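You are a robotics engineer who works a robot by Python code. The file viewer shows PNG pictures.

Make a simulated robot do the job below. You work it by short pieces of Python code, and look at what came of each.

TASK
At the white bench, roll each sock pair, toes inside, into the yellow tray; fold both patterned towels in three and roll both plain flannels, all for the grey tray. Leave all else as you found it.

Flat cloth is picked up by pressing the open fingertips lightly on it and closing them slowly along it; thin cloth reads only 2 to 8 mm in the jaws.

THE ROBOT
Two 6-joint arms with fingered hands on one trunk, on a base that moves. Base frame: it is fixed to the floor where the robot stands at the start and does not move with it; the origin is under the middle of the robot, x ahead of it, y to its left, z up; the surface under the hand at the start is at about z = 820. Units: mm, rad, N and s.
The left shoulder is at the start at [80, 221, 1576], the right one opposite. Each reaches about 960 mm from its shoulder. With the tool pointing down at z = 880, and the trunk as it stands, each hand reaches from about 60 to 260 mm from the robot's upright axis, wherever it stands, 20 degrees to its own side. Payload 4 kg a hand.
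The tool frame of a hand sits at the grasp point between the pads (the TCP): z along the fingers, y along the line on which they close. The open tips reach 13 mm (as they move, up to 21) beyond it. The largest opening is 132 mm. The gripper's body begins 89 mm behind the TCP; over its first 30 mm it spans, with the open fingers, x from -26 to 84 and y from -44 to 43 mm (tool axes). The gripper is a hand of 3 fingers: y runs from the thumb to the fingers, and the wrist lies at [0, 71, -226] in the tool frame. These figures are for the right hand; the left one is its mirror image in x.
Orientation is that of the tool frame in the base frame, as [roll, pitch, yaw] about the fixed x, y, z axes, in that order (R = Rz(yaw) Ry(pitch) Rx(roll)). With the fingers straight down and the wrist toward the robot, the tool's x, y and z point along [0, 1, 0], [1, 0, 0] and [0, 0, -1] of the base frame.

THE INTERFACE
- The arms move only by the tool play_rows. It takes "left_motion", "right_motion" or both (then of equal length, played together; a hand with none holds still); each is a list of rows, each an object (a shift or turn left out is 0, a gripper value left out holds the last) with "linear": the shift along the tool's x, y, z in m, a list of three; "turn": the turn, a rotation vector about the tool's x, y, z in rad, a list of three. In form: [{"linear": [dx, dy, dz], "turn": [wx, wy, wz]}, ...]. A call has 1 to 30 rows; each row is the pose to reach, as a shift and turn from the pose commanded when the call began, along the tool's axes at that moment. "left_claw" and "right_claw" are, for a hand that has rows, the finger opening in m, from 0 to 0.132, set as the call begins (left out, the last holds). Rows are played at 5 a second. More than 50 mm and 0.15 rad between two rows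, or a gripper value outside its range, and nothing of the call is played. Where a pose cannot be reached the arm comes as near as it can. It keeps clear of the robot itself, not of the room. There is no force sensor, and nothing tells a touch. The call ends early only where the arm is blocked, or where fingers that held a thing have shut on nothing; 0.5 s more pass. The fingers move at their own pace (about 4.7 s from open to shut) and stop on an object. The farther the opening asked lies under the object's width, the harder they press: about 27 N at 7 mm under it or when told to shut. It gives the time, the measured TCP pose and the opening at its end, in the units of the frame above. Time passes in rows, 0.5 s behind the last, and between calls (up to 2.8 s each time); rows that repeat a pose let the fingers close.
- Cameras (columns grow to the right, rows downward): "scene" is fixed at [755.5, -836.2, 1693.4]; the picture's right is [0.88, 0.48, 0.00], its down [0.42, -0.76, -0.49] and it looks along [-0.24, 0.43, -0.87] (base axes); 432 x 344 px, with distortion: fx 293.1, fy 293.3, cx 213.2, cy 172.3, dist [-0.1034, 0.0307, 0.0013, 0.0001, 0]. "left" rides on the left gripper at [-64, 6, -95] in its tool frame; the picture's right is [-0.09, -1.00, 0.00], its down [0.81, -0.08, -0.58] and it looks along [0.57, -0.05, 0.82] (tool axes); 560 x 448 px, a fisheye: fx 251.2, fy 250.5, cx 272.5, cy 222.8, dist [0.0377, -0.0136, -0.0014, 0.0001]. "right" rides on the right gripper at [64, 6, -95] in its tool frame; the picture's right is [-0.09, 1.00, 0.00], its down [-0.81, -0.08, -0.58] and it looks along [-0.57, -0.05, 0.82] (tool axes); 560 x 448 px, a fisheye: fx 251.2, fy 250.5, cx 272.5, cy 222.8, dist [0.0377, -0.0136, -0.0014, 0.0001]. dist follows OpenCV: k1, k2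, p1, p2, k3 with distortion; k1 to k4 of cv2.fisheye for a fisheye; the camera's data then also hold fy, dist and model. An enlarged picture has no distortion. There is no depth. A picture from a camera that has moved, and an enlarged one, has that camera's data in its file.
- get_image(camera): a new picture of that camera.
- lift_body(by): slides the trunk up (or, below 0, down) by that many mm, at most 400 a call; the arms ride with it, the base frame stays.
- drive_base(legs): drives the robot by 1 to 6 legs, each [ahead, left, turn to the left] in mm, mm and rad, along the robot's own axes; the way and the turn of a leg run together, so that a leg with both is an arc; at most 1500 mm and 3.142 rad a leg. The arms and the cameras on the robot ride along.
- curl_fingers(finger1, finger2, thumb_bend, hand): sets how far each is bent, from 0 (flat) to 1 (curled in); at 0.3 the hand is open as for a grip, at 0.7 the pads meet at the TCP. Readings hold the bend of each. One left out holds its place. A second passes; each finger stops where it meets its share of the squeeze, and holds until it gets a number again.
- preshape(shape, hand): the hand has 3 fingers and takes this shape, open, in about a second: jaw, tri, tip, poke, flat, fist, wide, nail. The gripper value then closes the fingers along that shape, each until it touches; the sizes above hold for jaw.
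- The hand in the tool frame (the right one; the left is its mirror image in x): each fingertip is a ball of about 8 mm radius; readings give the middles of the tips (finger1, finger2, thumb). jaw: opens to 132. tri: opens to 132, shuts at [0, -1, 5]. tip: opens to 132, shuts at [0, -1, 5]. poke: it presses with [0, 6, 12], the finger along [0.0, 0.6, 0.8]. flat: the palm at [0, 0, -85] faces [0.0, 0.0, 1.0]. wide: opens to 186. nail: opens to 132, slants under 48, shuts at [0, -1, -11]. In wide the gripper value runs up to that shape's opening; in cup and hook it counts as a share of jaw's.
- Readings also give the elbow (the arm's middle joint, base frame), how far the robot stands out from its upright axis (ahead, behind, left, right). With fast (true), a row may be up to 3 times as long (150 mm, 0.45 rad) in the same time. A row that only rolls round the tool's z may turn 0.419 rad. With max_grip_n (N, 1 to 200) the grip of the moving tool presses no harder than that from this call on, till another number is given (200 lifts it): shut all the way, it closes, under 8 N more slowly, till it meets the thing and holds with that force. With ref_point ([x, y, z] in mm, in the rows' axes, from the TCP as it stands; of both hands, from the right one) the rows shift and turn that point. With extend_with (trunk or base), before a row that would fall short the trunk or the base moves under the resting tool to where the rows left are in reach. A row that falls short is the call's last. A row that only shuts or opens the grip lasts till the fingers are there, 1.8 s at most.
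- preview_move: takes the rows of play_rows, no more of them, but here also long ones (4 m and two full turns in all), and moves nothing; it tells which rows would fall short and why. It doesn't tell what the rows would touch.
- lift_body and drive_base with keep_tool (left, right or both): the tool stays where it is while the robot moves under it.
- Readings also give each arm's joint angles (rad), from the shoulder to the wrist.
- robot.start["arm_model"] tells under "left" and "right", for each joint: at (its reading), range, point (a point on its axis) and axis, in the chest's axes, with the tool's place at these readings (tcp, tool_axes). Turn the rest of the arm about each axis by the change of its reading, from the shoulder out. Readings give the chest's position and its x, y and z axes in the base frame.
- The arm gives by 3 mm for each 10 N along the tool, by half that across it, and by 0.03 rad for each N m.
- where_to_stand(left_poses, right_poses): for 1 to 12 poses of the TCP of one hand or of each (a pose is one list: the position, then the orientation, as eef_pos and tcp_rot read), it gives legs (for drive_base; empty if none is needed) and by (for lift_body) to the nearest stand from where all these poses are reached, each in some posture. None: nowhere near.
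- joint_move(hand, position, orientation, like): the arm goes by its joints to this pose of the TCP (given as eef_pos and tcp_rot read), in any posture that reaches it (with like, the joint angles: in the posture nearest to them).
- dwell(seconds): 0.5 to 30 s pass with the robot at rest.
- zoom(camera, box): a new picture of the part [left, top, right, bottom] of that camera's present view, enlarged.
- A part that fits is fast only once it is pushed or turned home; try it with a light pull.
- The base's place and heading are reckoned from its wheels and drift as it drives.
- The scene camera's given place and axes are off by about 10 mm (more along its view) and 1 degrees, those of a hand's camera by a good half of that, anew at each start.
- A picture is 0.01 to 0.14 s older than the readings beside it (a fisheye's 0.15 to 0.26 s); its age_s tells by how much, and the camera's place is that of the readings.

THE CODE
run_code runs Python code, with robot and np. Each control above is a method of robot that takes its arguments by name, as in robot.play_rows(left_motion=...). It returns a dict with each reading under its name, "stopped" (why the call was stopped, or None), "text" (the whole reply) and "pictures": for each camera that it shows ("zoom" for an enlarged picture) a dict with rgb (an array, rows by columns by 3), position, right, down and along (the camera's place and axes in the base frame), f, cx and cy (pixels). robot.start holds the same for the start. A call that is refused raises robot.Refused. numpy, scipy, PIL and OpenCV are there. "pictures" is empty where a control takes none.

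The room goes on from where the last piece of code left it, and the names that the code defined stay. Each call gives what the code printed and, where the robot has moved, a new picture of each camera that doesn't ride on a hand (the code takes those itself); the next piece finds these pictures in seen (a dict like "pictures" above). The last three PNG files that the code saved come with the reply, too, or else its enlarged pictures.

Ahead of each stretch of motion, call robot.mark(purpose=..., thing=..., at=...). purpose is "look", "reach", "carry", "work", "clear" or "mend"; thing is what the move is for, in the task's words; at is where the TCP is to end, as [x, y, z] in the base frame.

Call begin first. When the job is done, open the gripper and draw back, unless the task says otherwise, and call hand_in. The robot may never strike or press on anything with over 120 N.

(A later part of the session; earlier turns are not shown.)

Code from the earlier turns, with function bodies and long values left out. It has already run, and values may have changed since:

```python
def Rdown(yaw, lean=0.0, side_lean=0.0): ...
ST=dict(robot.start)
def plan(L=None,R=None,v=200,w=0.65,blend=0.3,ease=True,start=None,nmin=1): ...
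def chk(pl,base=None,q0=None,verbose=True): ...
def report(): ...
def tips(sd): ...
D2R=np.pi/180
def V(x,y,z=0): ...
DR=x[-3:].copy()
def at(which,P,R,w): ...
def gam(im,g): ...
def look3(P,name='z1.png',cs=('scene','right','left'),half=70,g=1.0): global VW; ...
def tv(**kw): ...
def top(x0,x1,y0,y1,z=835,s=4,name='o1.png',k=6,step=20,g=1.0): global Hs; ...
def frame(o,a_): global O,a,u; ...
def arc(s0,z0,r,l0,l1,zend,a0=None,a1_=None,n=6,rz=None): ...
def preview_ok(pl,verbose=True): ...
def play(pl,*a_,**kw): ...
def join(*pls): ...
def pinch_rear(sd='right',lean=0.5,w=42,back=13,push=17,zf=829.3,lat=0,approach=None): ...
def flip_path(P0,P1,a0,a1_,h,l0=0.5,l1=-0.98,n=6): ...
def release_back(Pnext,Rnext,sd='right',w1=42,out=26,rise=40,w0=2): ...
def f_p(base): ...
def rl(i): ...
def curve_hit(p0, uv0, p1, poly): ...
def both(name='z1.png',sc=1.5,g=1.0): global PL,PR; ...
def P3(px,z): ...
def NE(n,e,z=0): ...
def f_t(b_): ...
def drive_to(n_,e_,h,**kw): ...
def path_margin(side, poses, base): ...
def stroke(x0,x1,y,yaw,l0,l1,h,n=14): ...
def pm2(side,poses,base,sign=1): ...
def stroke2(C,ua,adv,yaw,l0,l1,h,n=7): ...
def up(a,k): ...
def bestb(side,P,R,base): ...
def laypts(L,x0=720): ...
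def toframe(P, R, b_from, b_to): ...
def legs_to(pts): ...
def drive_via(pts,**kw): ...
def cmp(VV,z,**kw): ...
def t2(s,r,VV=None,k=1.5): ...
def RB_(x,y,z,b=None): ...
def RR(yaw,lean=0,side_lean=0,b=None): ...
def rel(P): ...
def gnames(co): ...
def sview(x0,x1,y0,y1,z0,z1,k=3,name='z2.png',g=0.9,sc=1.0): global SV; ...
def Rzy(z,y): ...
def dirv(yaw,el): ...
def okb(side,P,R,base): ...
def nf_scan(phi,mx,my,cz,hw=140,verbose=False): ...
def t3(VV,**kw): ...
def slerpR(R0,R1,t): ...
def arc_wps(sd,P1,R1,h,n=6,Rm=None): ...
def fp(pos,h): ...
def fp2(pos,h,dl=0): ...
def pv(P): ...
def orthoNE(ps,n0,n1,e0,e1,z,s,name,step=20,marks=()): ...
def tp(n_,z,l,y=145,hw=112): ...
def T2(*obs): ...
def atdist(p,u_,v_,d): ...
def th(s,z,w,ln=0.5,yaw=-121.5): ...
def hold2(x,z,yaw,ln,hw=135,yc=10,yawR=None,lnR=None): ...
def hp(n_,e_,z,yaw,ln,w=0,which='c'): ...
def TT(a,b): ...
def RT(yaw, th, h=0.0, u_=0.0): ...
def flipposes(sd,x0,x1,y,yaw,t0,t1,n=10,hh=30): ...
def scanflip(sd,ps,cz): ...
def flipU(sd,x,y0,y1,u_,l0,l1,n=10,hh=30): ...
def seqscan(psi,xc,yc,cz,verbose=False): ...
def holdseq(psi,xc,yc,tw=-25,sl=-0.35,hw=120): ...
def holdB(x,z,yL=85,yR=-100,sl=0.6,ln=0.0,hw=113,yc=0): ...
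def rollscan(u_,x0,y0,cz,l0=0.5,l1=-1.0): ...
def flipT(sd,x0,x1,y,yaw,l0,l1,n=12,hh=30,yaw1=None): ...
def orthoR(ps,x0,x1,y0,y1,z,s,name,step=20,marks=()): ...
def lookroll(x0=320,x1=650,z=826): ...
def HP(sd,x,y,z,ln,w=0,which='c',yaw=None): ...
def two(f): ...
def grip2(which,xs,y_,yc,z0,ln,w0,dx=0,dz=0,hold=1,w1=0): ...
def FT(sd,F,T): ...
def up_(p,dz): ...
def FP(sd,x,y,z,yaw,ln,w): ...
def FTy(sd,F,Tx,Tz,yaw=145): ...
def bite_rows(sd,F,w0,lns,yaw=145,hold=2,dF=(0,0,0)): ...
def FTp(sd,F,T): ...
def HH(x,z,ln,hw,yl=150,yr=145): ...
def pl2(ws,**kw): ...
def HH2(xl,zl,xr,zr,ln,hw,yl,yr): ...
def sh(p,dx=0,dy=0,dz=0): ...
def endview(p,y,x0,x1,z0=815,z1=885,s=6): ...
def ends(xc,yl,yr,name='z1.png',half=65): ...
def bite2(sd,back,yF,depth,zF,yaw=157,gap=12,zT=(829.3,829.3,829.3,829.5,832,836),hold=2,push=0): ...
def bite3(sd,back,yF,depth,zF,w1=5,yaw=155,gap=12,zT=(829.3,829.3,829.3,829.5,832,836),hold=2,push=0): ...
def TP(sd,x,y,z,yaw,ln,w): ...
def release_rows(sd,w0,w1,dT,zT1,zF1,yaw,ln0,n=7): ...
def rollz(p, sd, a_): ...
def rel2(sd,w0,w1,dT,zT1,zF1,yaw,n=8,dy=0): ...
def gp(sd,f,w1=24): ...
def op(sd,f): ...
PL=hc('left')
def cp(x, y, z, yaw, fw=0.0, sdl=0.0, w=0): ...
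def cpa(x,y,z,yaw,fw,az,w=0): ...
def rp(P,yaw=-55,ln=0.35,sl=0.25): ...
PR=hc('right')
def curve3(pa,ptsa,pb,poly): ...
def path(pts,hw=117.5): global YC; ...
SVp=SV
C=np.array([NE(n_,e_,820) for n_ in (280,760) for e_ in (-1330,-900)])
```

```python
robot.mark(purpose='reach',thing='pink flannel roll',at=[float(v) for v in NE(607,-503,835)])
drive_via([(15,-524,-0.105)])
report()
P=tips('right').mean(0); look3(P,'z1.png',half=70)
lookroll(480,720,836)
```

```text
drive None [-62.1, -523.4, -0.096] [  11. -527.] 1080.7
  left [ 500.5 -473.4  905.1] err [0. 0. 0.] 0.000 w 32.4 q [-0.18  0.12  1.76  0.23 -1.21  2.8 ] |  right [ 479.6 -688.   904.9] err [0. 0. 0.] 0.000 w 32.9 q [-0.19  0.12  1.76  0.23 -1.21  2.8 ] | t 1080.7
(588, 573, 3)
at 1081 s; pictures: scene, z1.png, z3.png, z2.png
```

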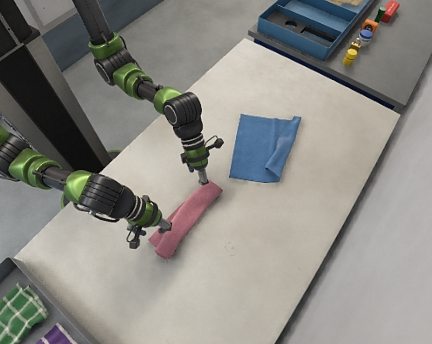

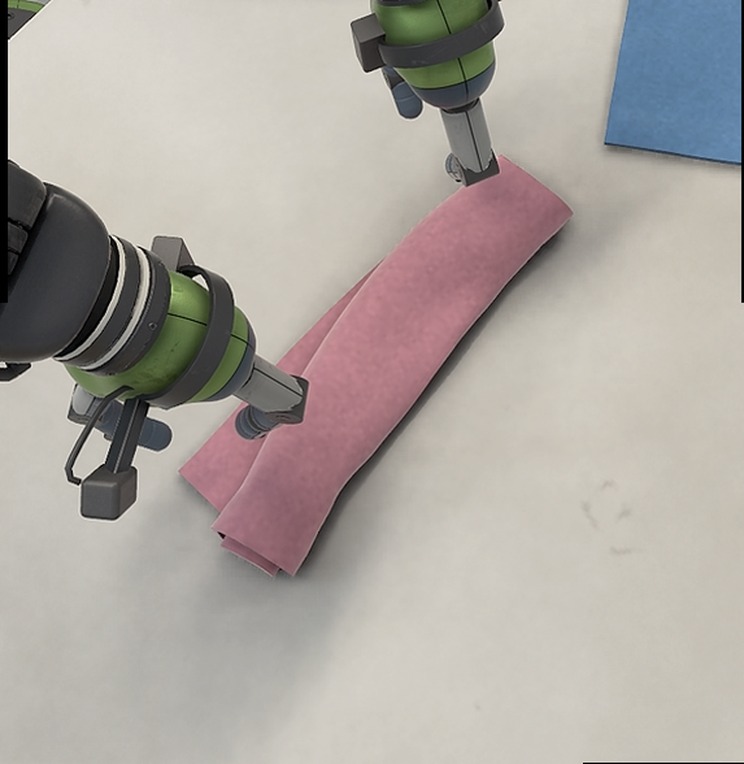

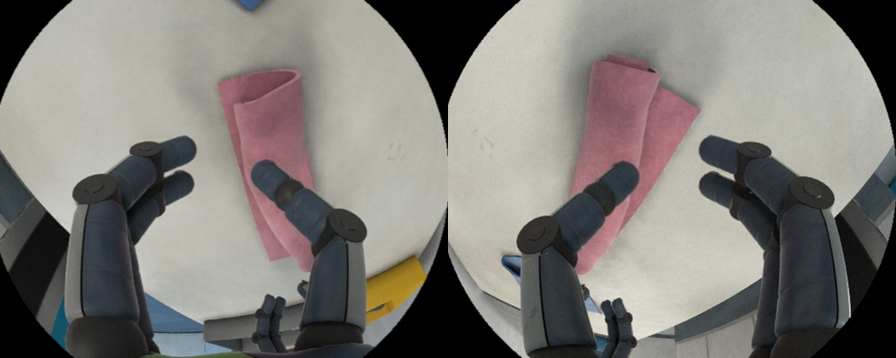

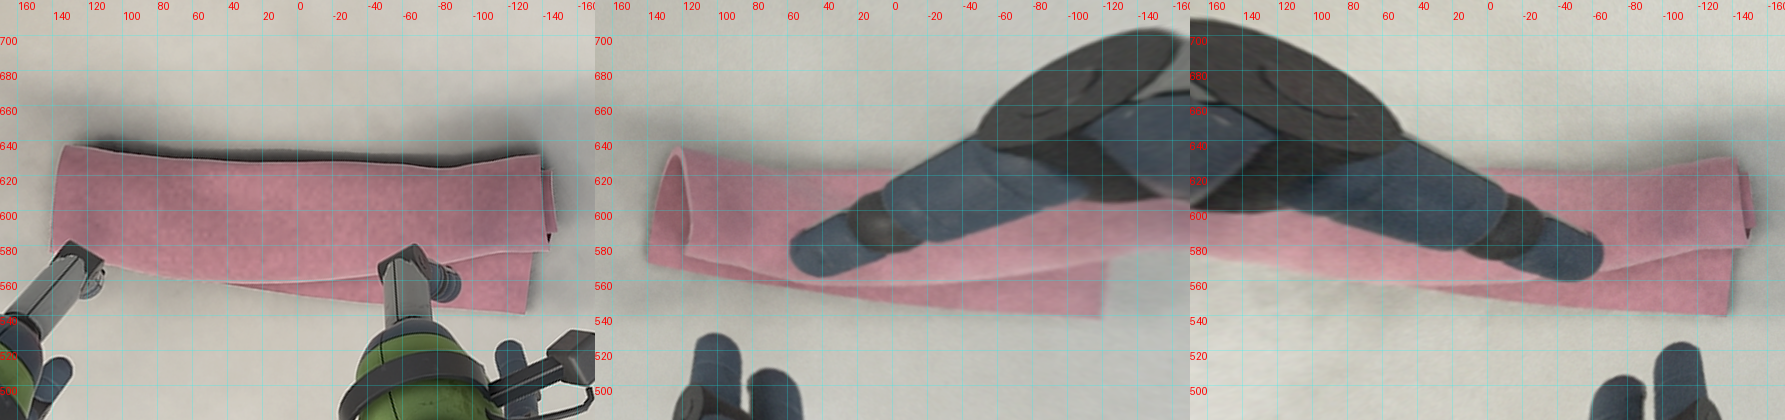

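```python
YC=-2
def cradle(sd,xc,y,w,zT,zF,yaw):
    s_=1 if sd=='left' else -1
    ln=np.arcsin((zT-zF)/(w+16.5)); return at('c',RB_(xc,YC+s_*y,(zT+zF)/2),RR(s_*yaw,ln),w)
gL=cradle('left',594,83,100,831.5,836.5,153); gR=cradle('right',596,83,100,831.5,836.5,153)
upz=lambda p,d:(p[0]+V(0,0,d),p[1])
pl=plan(L=[upz(gL,55)],R=[upz(gR,55)],v=60,nmin=10)
pl2_=plan(L=[gL],R=[gR],v=90,start={'left':upz(gL,55),'right':upz(gR,55)})
plA={sd:pl[sd]+pl2_[sd] for sd in pl}
chk(plA)
robot.mark(purpose='reach',thing='pink flannel roll',at=[float(v) for v in gL[0]])
play(plA,lc=100,rc=100)
for sd in('left','right'): print(sd,[rel(t).round(1) for t in tips(sd)])
lookroll(480,720,836)
```

```text
left rows 16 min margin 0.11 at 9 [-0.24  0.26  1.54  0.16 -1.17  2.89] end [-0.24  0.25  1.39  0.17 -1.01  2.86] max dq 0.04 elbow zmin 1066
right rows 16 min margin 0.11 at 9 [-0.23  0.26  1.54  0.16 -1.16  2.89] end [-0.23  0.26  1.39  0.17 -1.01  2.86] max dq 0.04 elbow zmin 1066
  left [ 537.1 -499.5  838.6] err [-0.   0.3 -0.4] 0.006 w 100.8 q [-0.23  0.24  1.41  0.18 -1.02  2.86] |  right [ 523.9 -664.2  839.1] err [0.7 0.9 0.1] 0.005 w 100.8 q [-0.24  0.25  1.4   0.17 -1.01  2.86] | t 1084.3
left [array([547.6, 118. , 834.7]), array([536.6,  97.3, 835.7]), array([645.6,  54.1, 831.5])]
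right [array([ 550.6, -121.1,  835.2]), array([ 539.8, -100.1,  836.2]), array([648.3, -56.6, 833. ])]
(588, 573, 3)
at 1084 s; pictures: scene, z1.png, z3.png, z2.png
```

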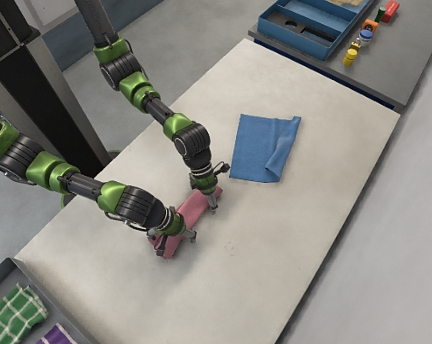

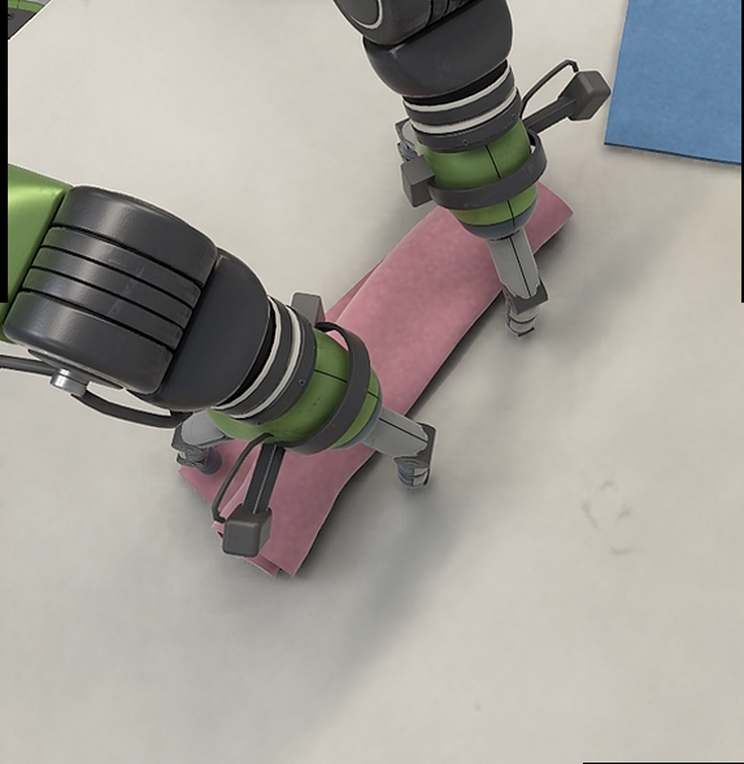

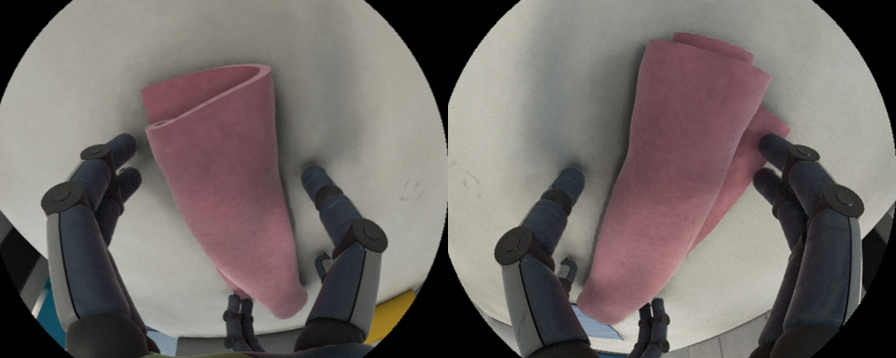

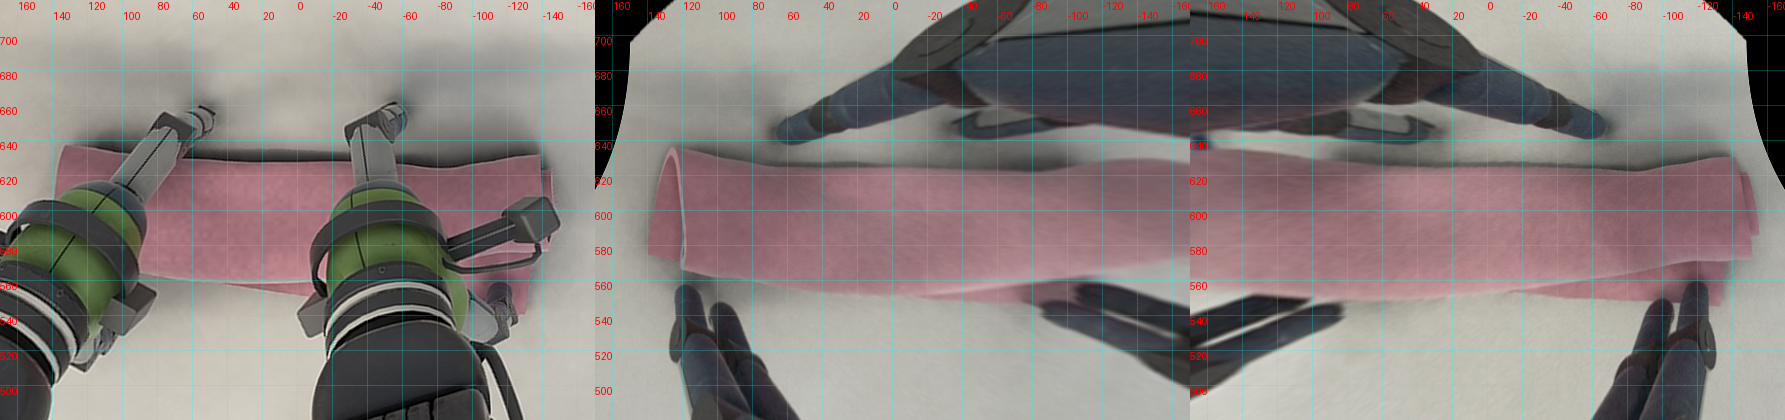

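```python
ws=np.linspace(100,20,16)[1:]
rows={sd:[cradle(sd,xc,83,w,831.3,836.8,153) for w in ws]+[cradle(sd,xc,83,20,831.3,836.8,153)]*2 for sd,xc in(('left',594),('right',596))}
chk(rows)
robot.mark(purpose='reach',thing='pink flannel roll',at=[float(v) for v in rows['left'][-1][0]])
play(rows,lc=12,rc=12)
for sd in('left','right'): print(sd,[rel(t).round(1) for t in tips(sd)])
lookroll(480,720,836)
```

```text
left rows 17 min margin 0.11 at 14 [-0.25  0.32  1.31  0.13 -1.1   2.89] end [-0.25  0.32  1.31  0.13 -1.1   2.89] max dq 0.02 elbow zmin 1080
right rows 17 min margin 0.12 at 14 [-0.24  0.32  1.31  0.13 -1.1   2.88] end [-0.24  0.32  1.31  0.13 -1.1   2.88] max dq 0.02 elbow zmin 1081
  left [ 537.7 -499.6  839.2] err [0.1 0.5 0.2] 0.003 w 10.6 q [-0.24  0.31  1.33  0.13 -1.1   2.89] |  right [ 523.9 -663.6  839.4] err [0.2 1.3 0.4] 0.006 w 11.3 q [-0.26  0.32  1.32  0.12 -1.1   2.89] | t 1088.4
left [array([587.3,  97.7, 836.3]), array([577.3,  77.2, 836.2]), array([605.9,  75.7, 833.2])]
right [array([ 587.2, -101.2,  835.5]), array([576.8, -80.4, 836.1]), array([608.8, -77.8, 833.5])]
(588, 573, 3)
at 1088 s; pictures: scene, z1.png, z3.png, z2.png
```

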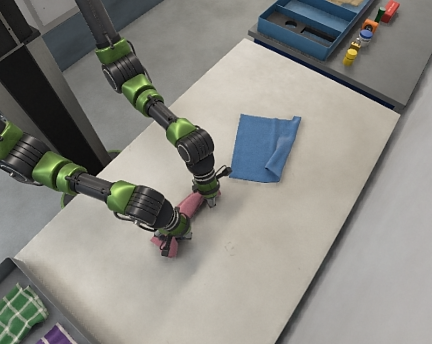

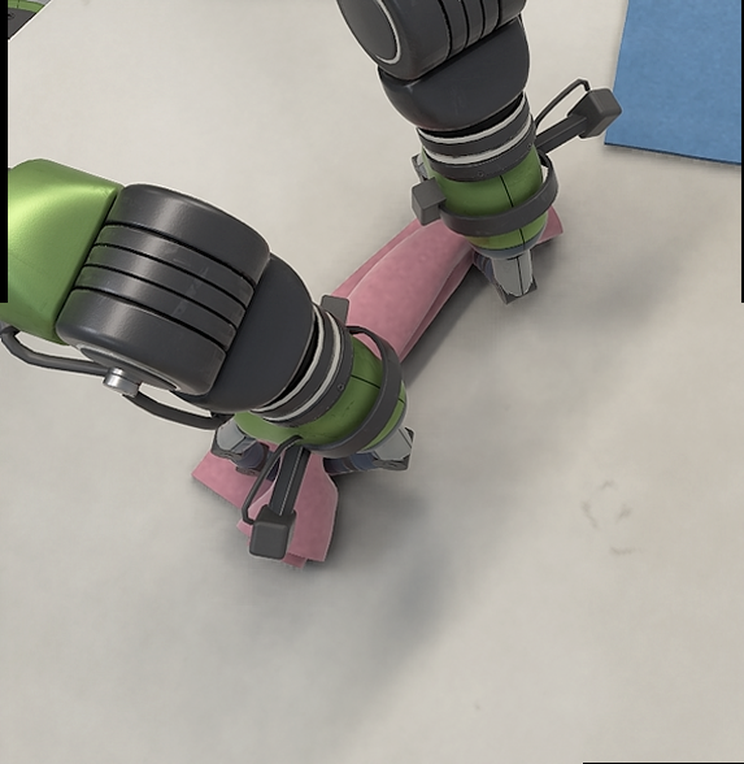

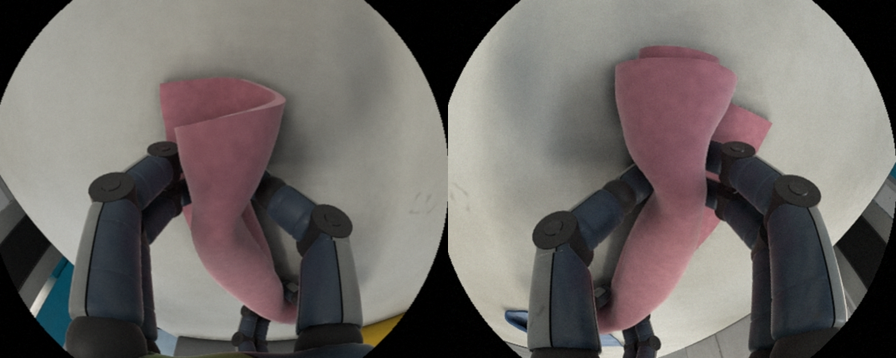

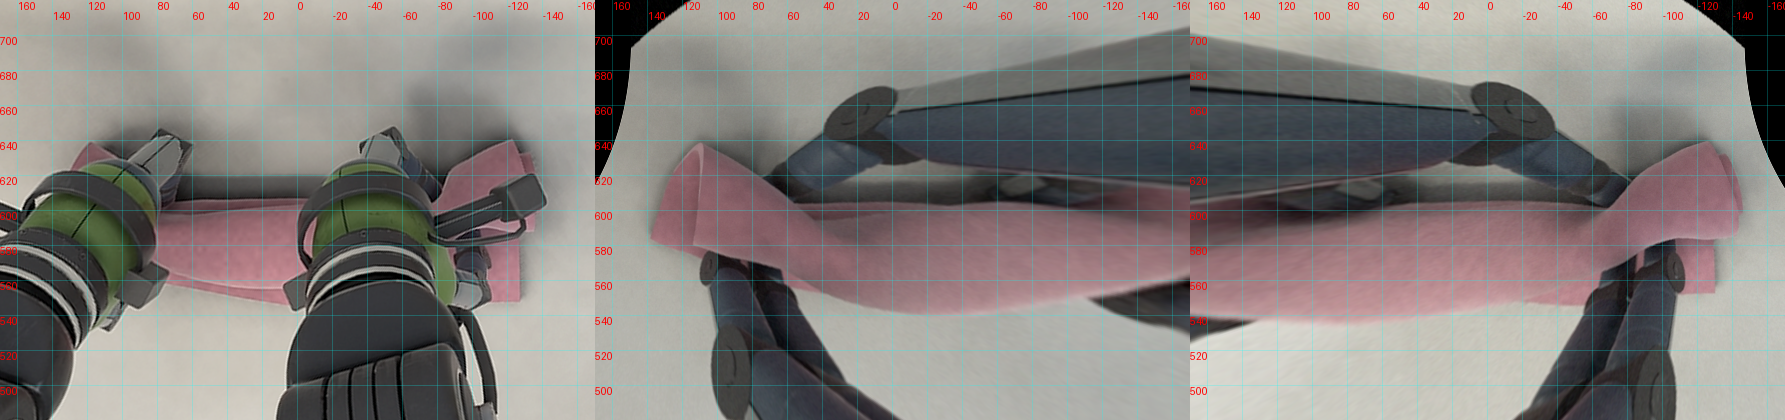

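```python
look3(RB_(595,95,838),'z1.png',half=70)
look3(RB_(595,-100,838),'z2.png',half=70)
```

```text
at 1088 s; pictures: z1.png, z2.png
```

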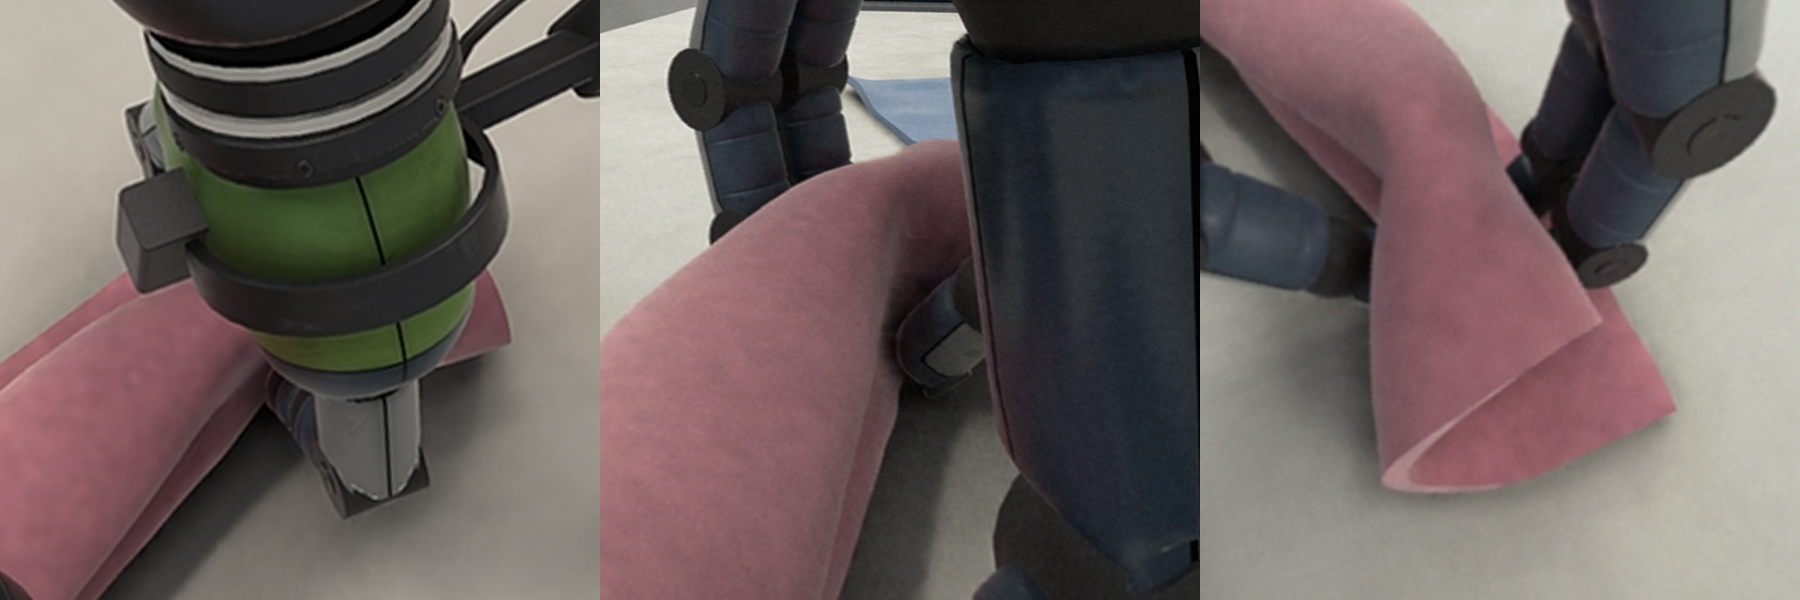

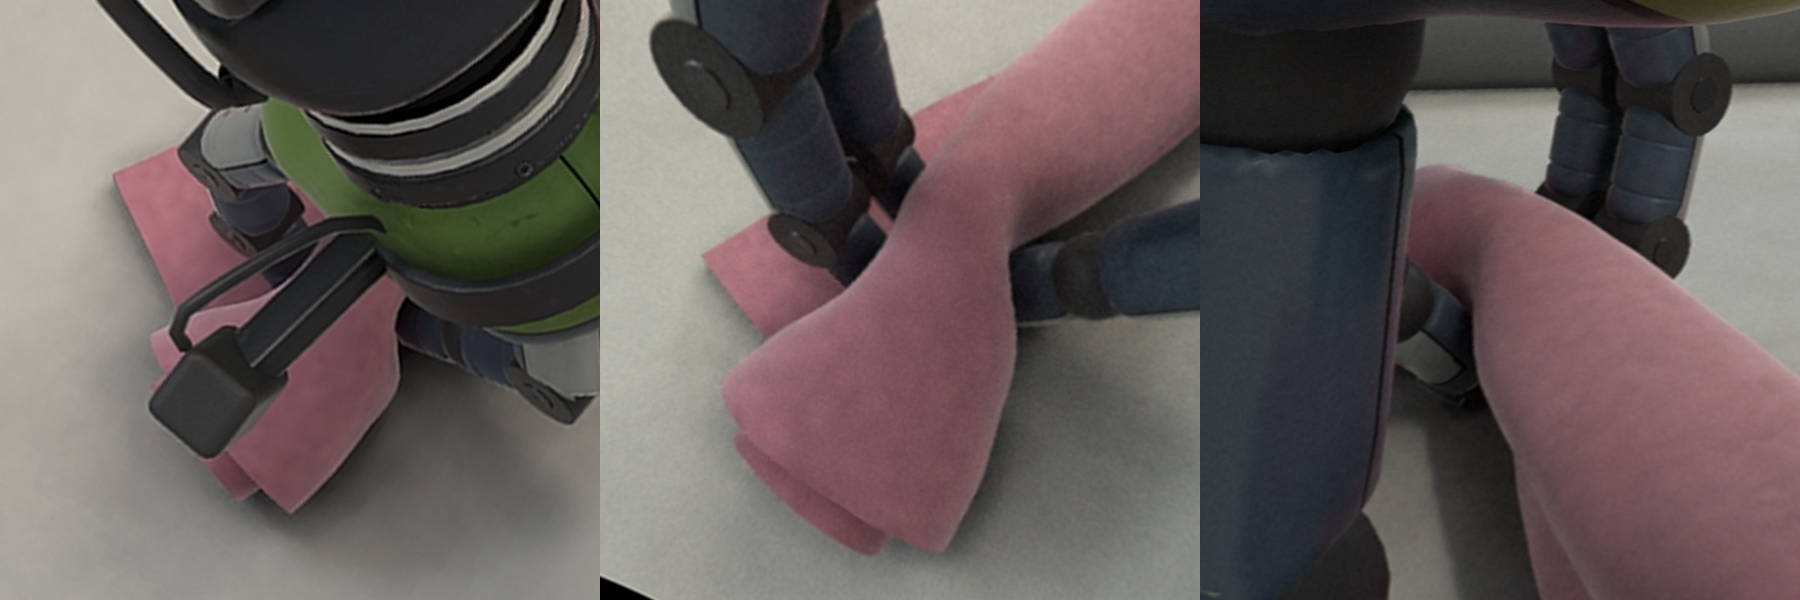

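```python
robot.mark(purpose='carry',thing='pink flannel roll',at=[float(v) for v in NE(590,-1120,860)])
pl=pl2([HH2(594,850,596,850,-0.1,84,153,153),HH2(594,925,596,925,0.1,85,153,153)],v=70,w=.4)
chk(pl); play(pl)
look3(RB_(595,0,900),'z1.png',half=120)
both('z2.png',1.3)
```

```text
left rows 10 min margin 0.11 at 0 [-0.25  0.32  1.32  0.13 -1.1   2.89] end [-0.22  0.18  1.72  0.2  -1.13  2.88] max dq 0.06 elbow zmin 1072
right rows 10 min margin 0.12 at 0 [-0.24  0.32  1.32  0.14 -1.1   2.88] end [-0.21  0.18  1.72  0.21 -1.13  2.87] max dq 0.06 elbow zmin 1072
  left [ 536.6 -496.5  929.2] err [-0.1  1.  -0.8] 0.003 w 10.1 q [-0.21  0.17  1.73  0.21 -1.13  2.87] |  right [ 523.  -666.1  929.9] err [ 0.6  1.2 -0.1] 0.004 w 10.1 q [-0.22  0.19  1.72  0.2  -1.13  2.87] | t 1090.8
at 1092 s; pictures: scene, z1.png, z2.png
```

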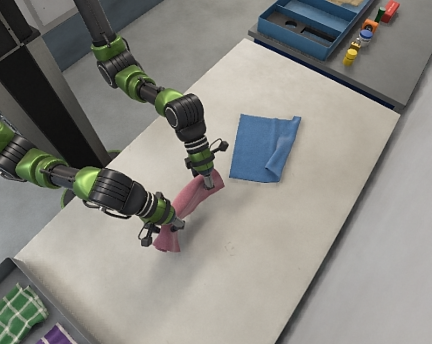

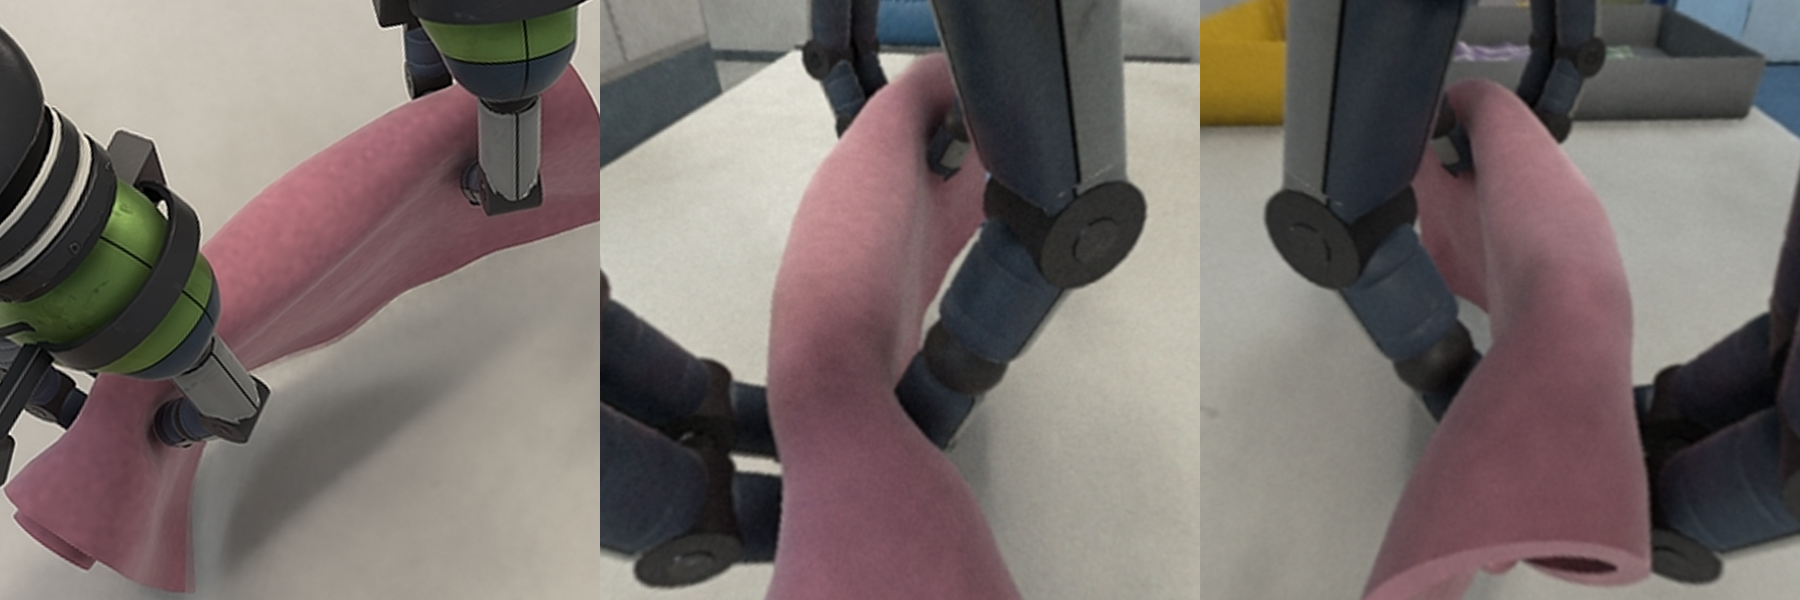

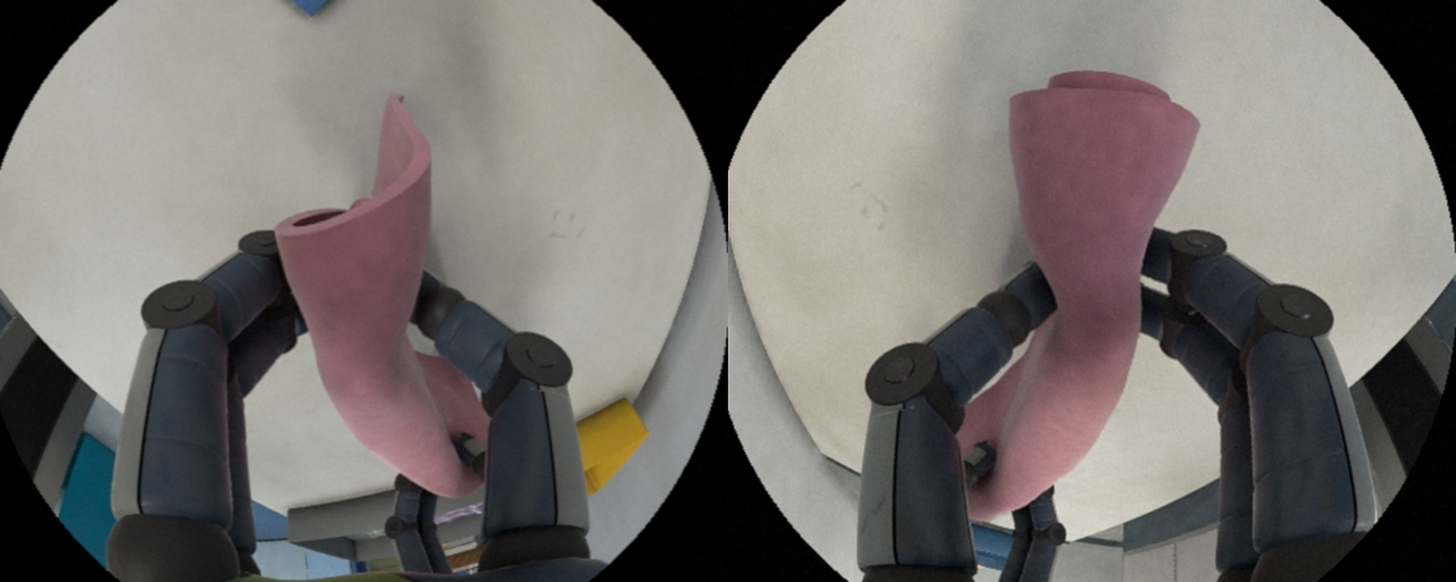

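```python
pl=pl2([HH2(594,1012,596,1012,0.2,85,153,153)],v=110,w=.4)
chk(pl); play(pl)
drive_via([(-15,-1120,-0.14)])
report()
both('z1.png',1.5)
```

```text
left rows 7 min margin 0.10 at 6 [-0.2   0.2   1.94  0.22 -1.26  2.91] end [-0.2   0.2   1.94  0.22 -1.26  2.91] max dq 0.05 elbow zmin 1072
right rows 7 min margin 0.11 at 6 [-0.19  0.2   1.93  0.23 -1.26  2.9 ] end [-0.19  0.2   1.93  0.23 -1.26  2.9 ] max dq 0.05 elbow zmin 1072
  left [ 536.6 -496.5 1016.4] err [ 0.3  0.7 -0.5] 0.004 w 10.1 q [-0.19  0.19  1.95  0.22 -1.27  2.9 ] |  right [ 522.3 -666.  1016.3] err [ 0.4  1.5 -0.6] 0.005 w 10.1 q [-0.21  0.2   1.93  0.22 -1.26  2.9 ] | t 1094.2
drive None [-178.4, -1118.2, -0.144] [  -21. -1132.] 1097.9
  left [  422.1 -1112.3  1016.2] err [0. 0. 0.] 0.000 w 10.1 q [-0.19  0.19  1.95  0.23 -1.27  2.9 ] |  right [  400.1 -1281.7  1016.7] err [0. 0. 0.] 0.000 w 10.1 q [-0.21  0.2   1.93  0.22 -1.26  2.9 ] | t 1097.9
at 1098 s; pictures: scene, z1.png
```

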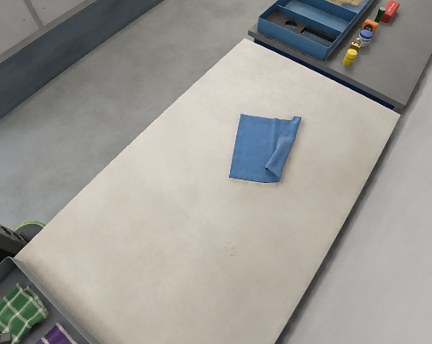

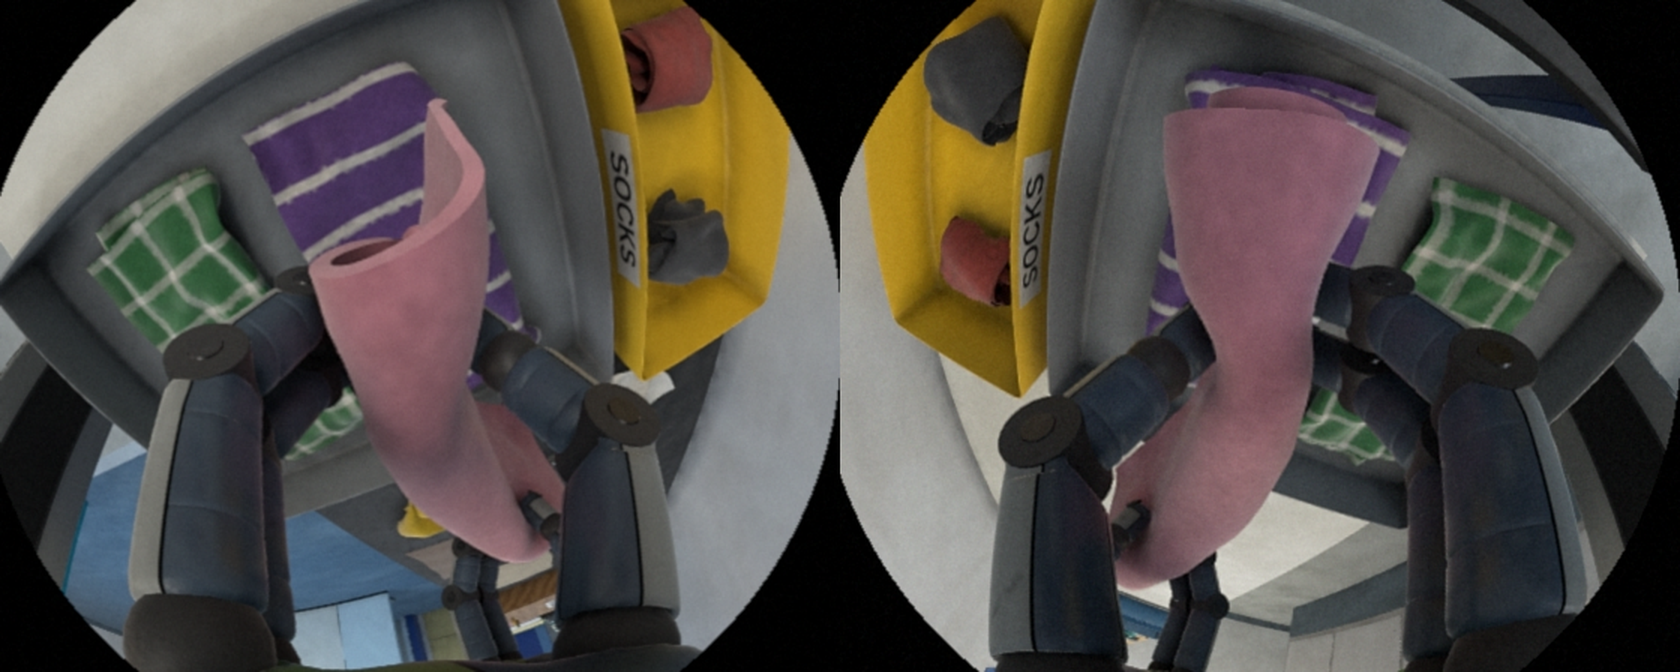

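```python
orthoR([PL,PR],280,800,-240,240,833,1.8,'z1.png')
orthoR([PL,PR],280,800,-240,240,890,1.8,'z2.png')
```

```text
at 1098 s; pictures: z1.png, z2.png
```

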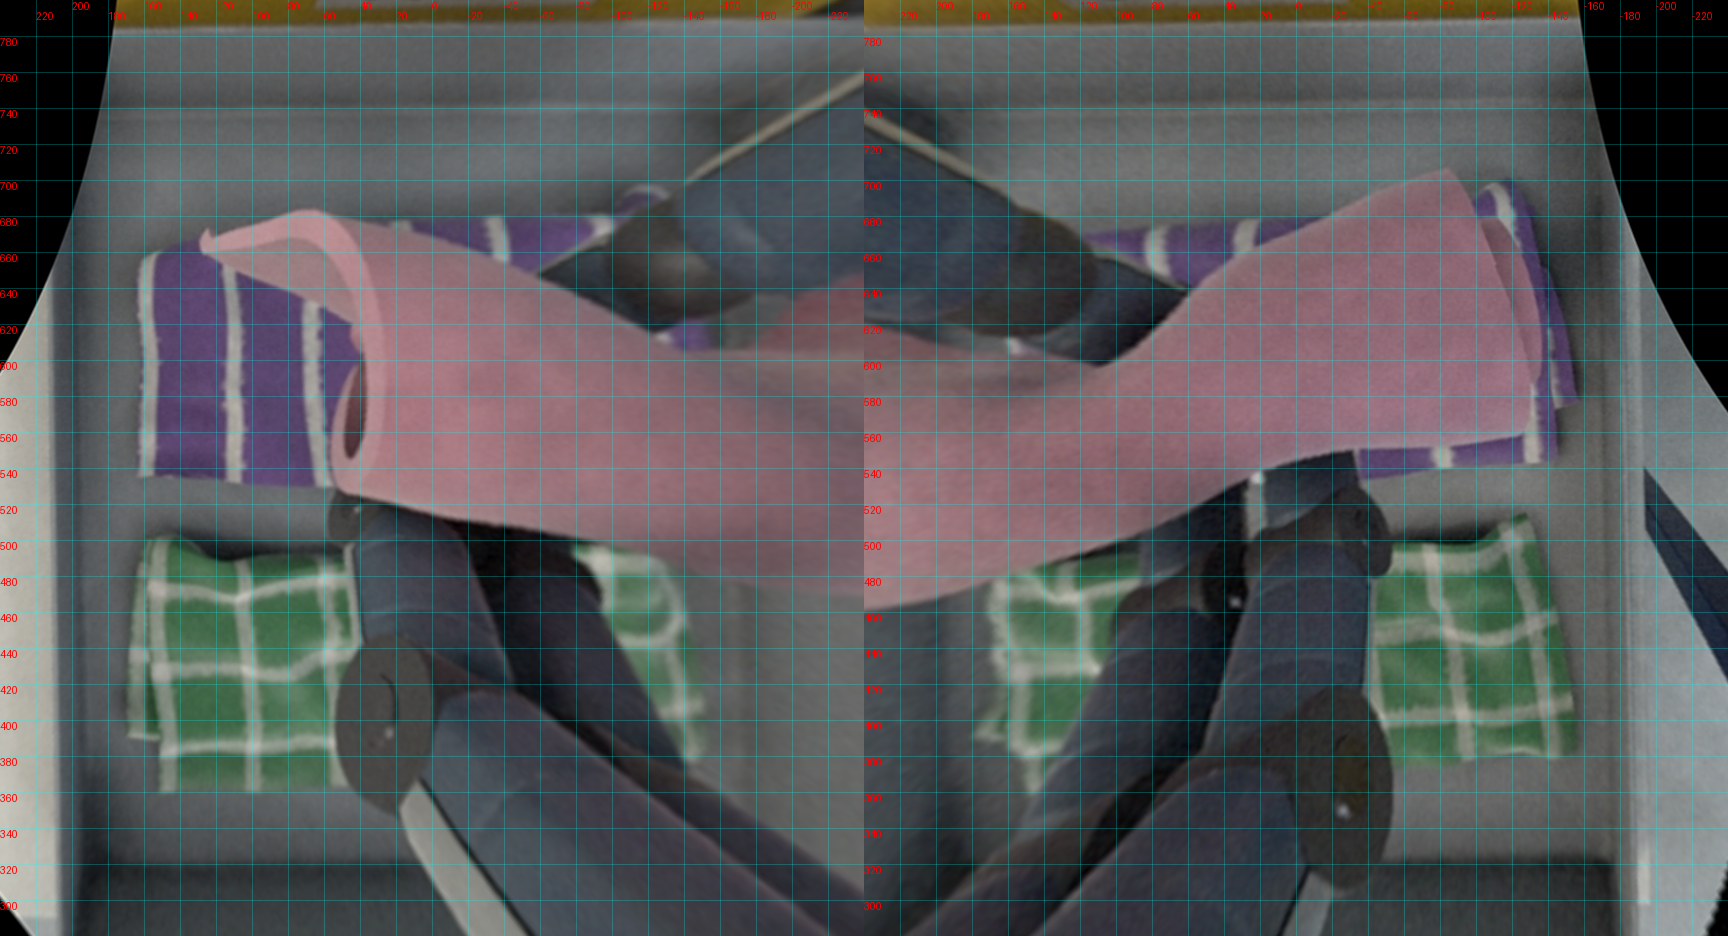

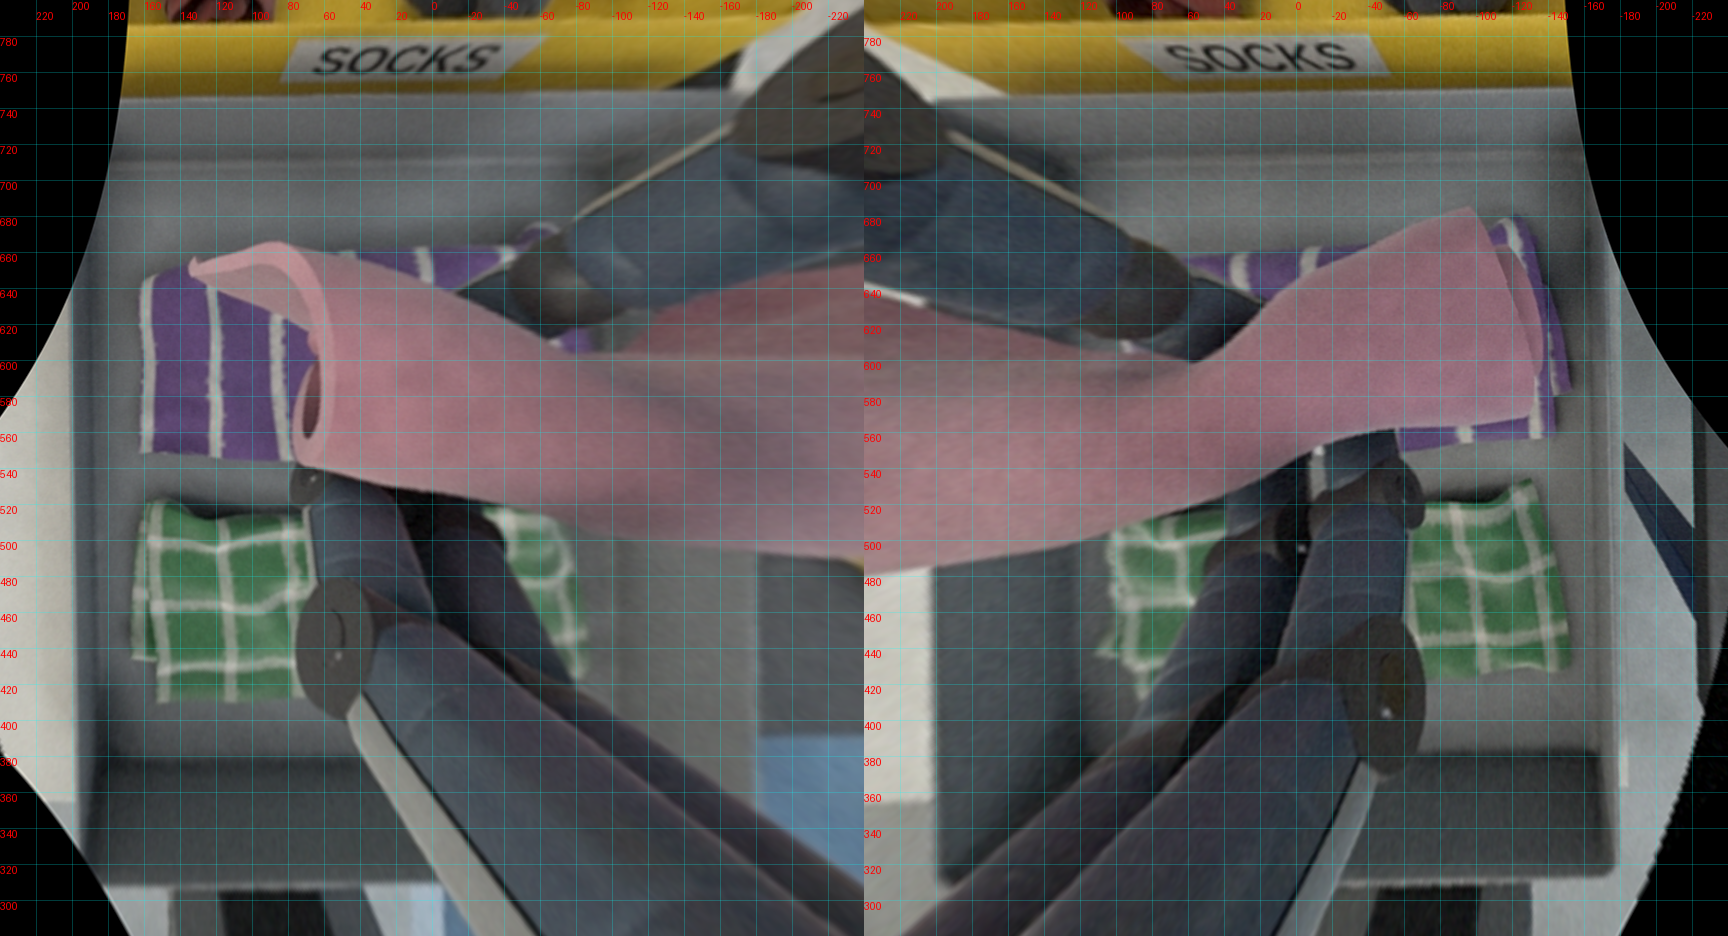

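```python
ws=path([(548,1,950,.2,153,8),(566,1,908,.22,153,8),(598,1,874,.3,153,8),(622,1,858,.35,153,8)],hw=85)
pl=pl2(ws,v=85,w=.4); chk(pl)
robot.mark(purpose='carry',thing='pink flannel roll',at=[float(v) for v in pl['left'][-1][0]])
play(pl)
for sd in('left','right'): print(sd,[rel(t).round(1) for t in tips(sd)])
both('z1.png',1.5); orthoR([PL,PR],480,760,-200,200,845,2.1,'z2.png')
```

```text
left rows 14 min margin 0.10 at 0 [-0.2   0.19  1.94  0.22 -1.26  2.9 ] end [-0.16  0.09  1.55  0.44 -0.66  2.63] max dq 0.07 elbow zmin 1059
right rows 14 min margin 0.11 at 0 [-0.2   0.2   1.93  0.23 -1.26  2.89] end [-0.17  0.1   1.54  0.43 -0.66  2.64] max dq 0.07 elbow zmin 1060
  left [  447.5 -1115.1   863.1] err [-0.6 -0.8  0.4] 0.003 w 10.1 q [-0.16  0.09  1.56  0.45 -0.67  2.62] |  right [  424.9 -1285.    862.8] err [-0.6 -0.6  0.1] 0.003 w 10.1 q [-0.18  0.1   1.55  0.42 -0.65  2.65] | t 1101.3
left [array([614.3, 108. , 853.8]), array([604.3,  87.5, 854. ]), array([631.3,  86.5, 864.1])]
right [array([615. , -94.4, 851.4]), array([605.9, -72.8, 852.6]), array([635.4, -71.4, 863.2])]
at 1102 s; pictures: scene, z1.png, z2.png
```

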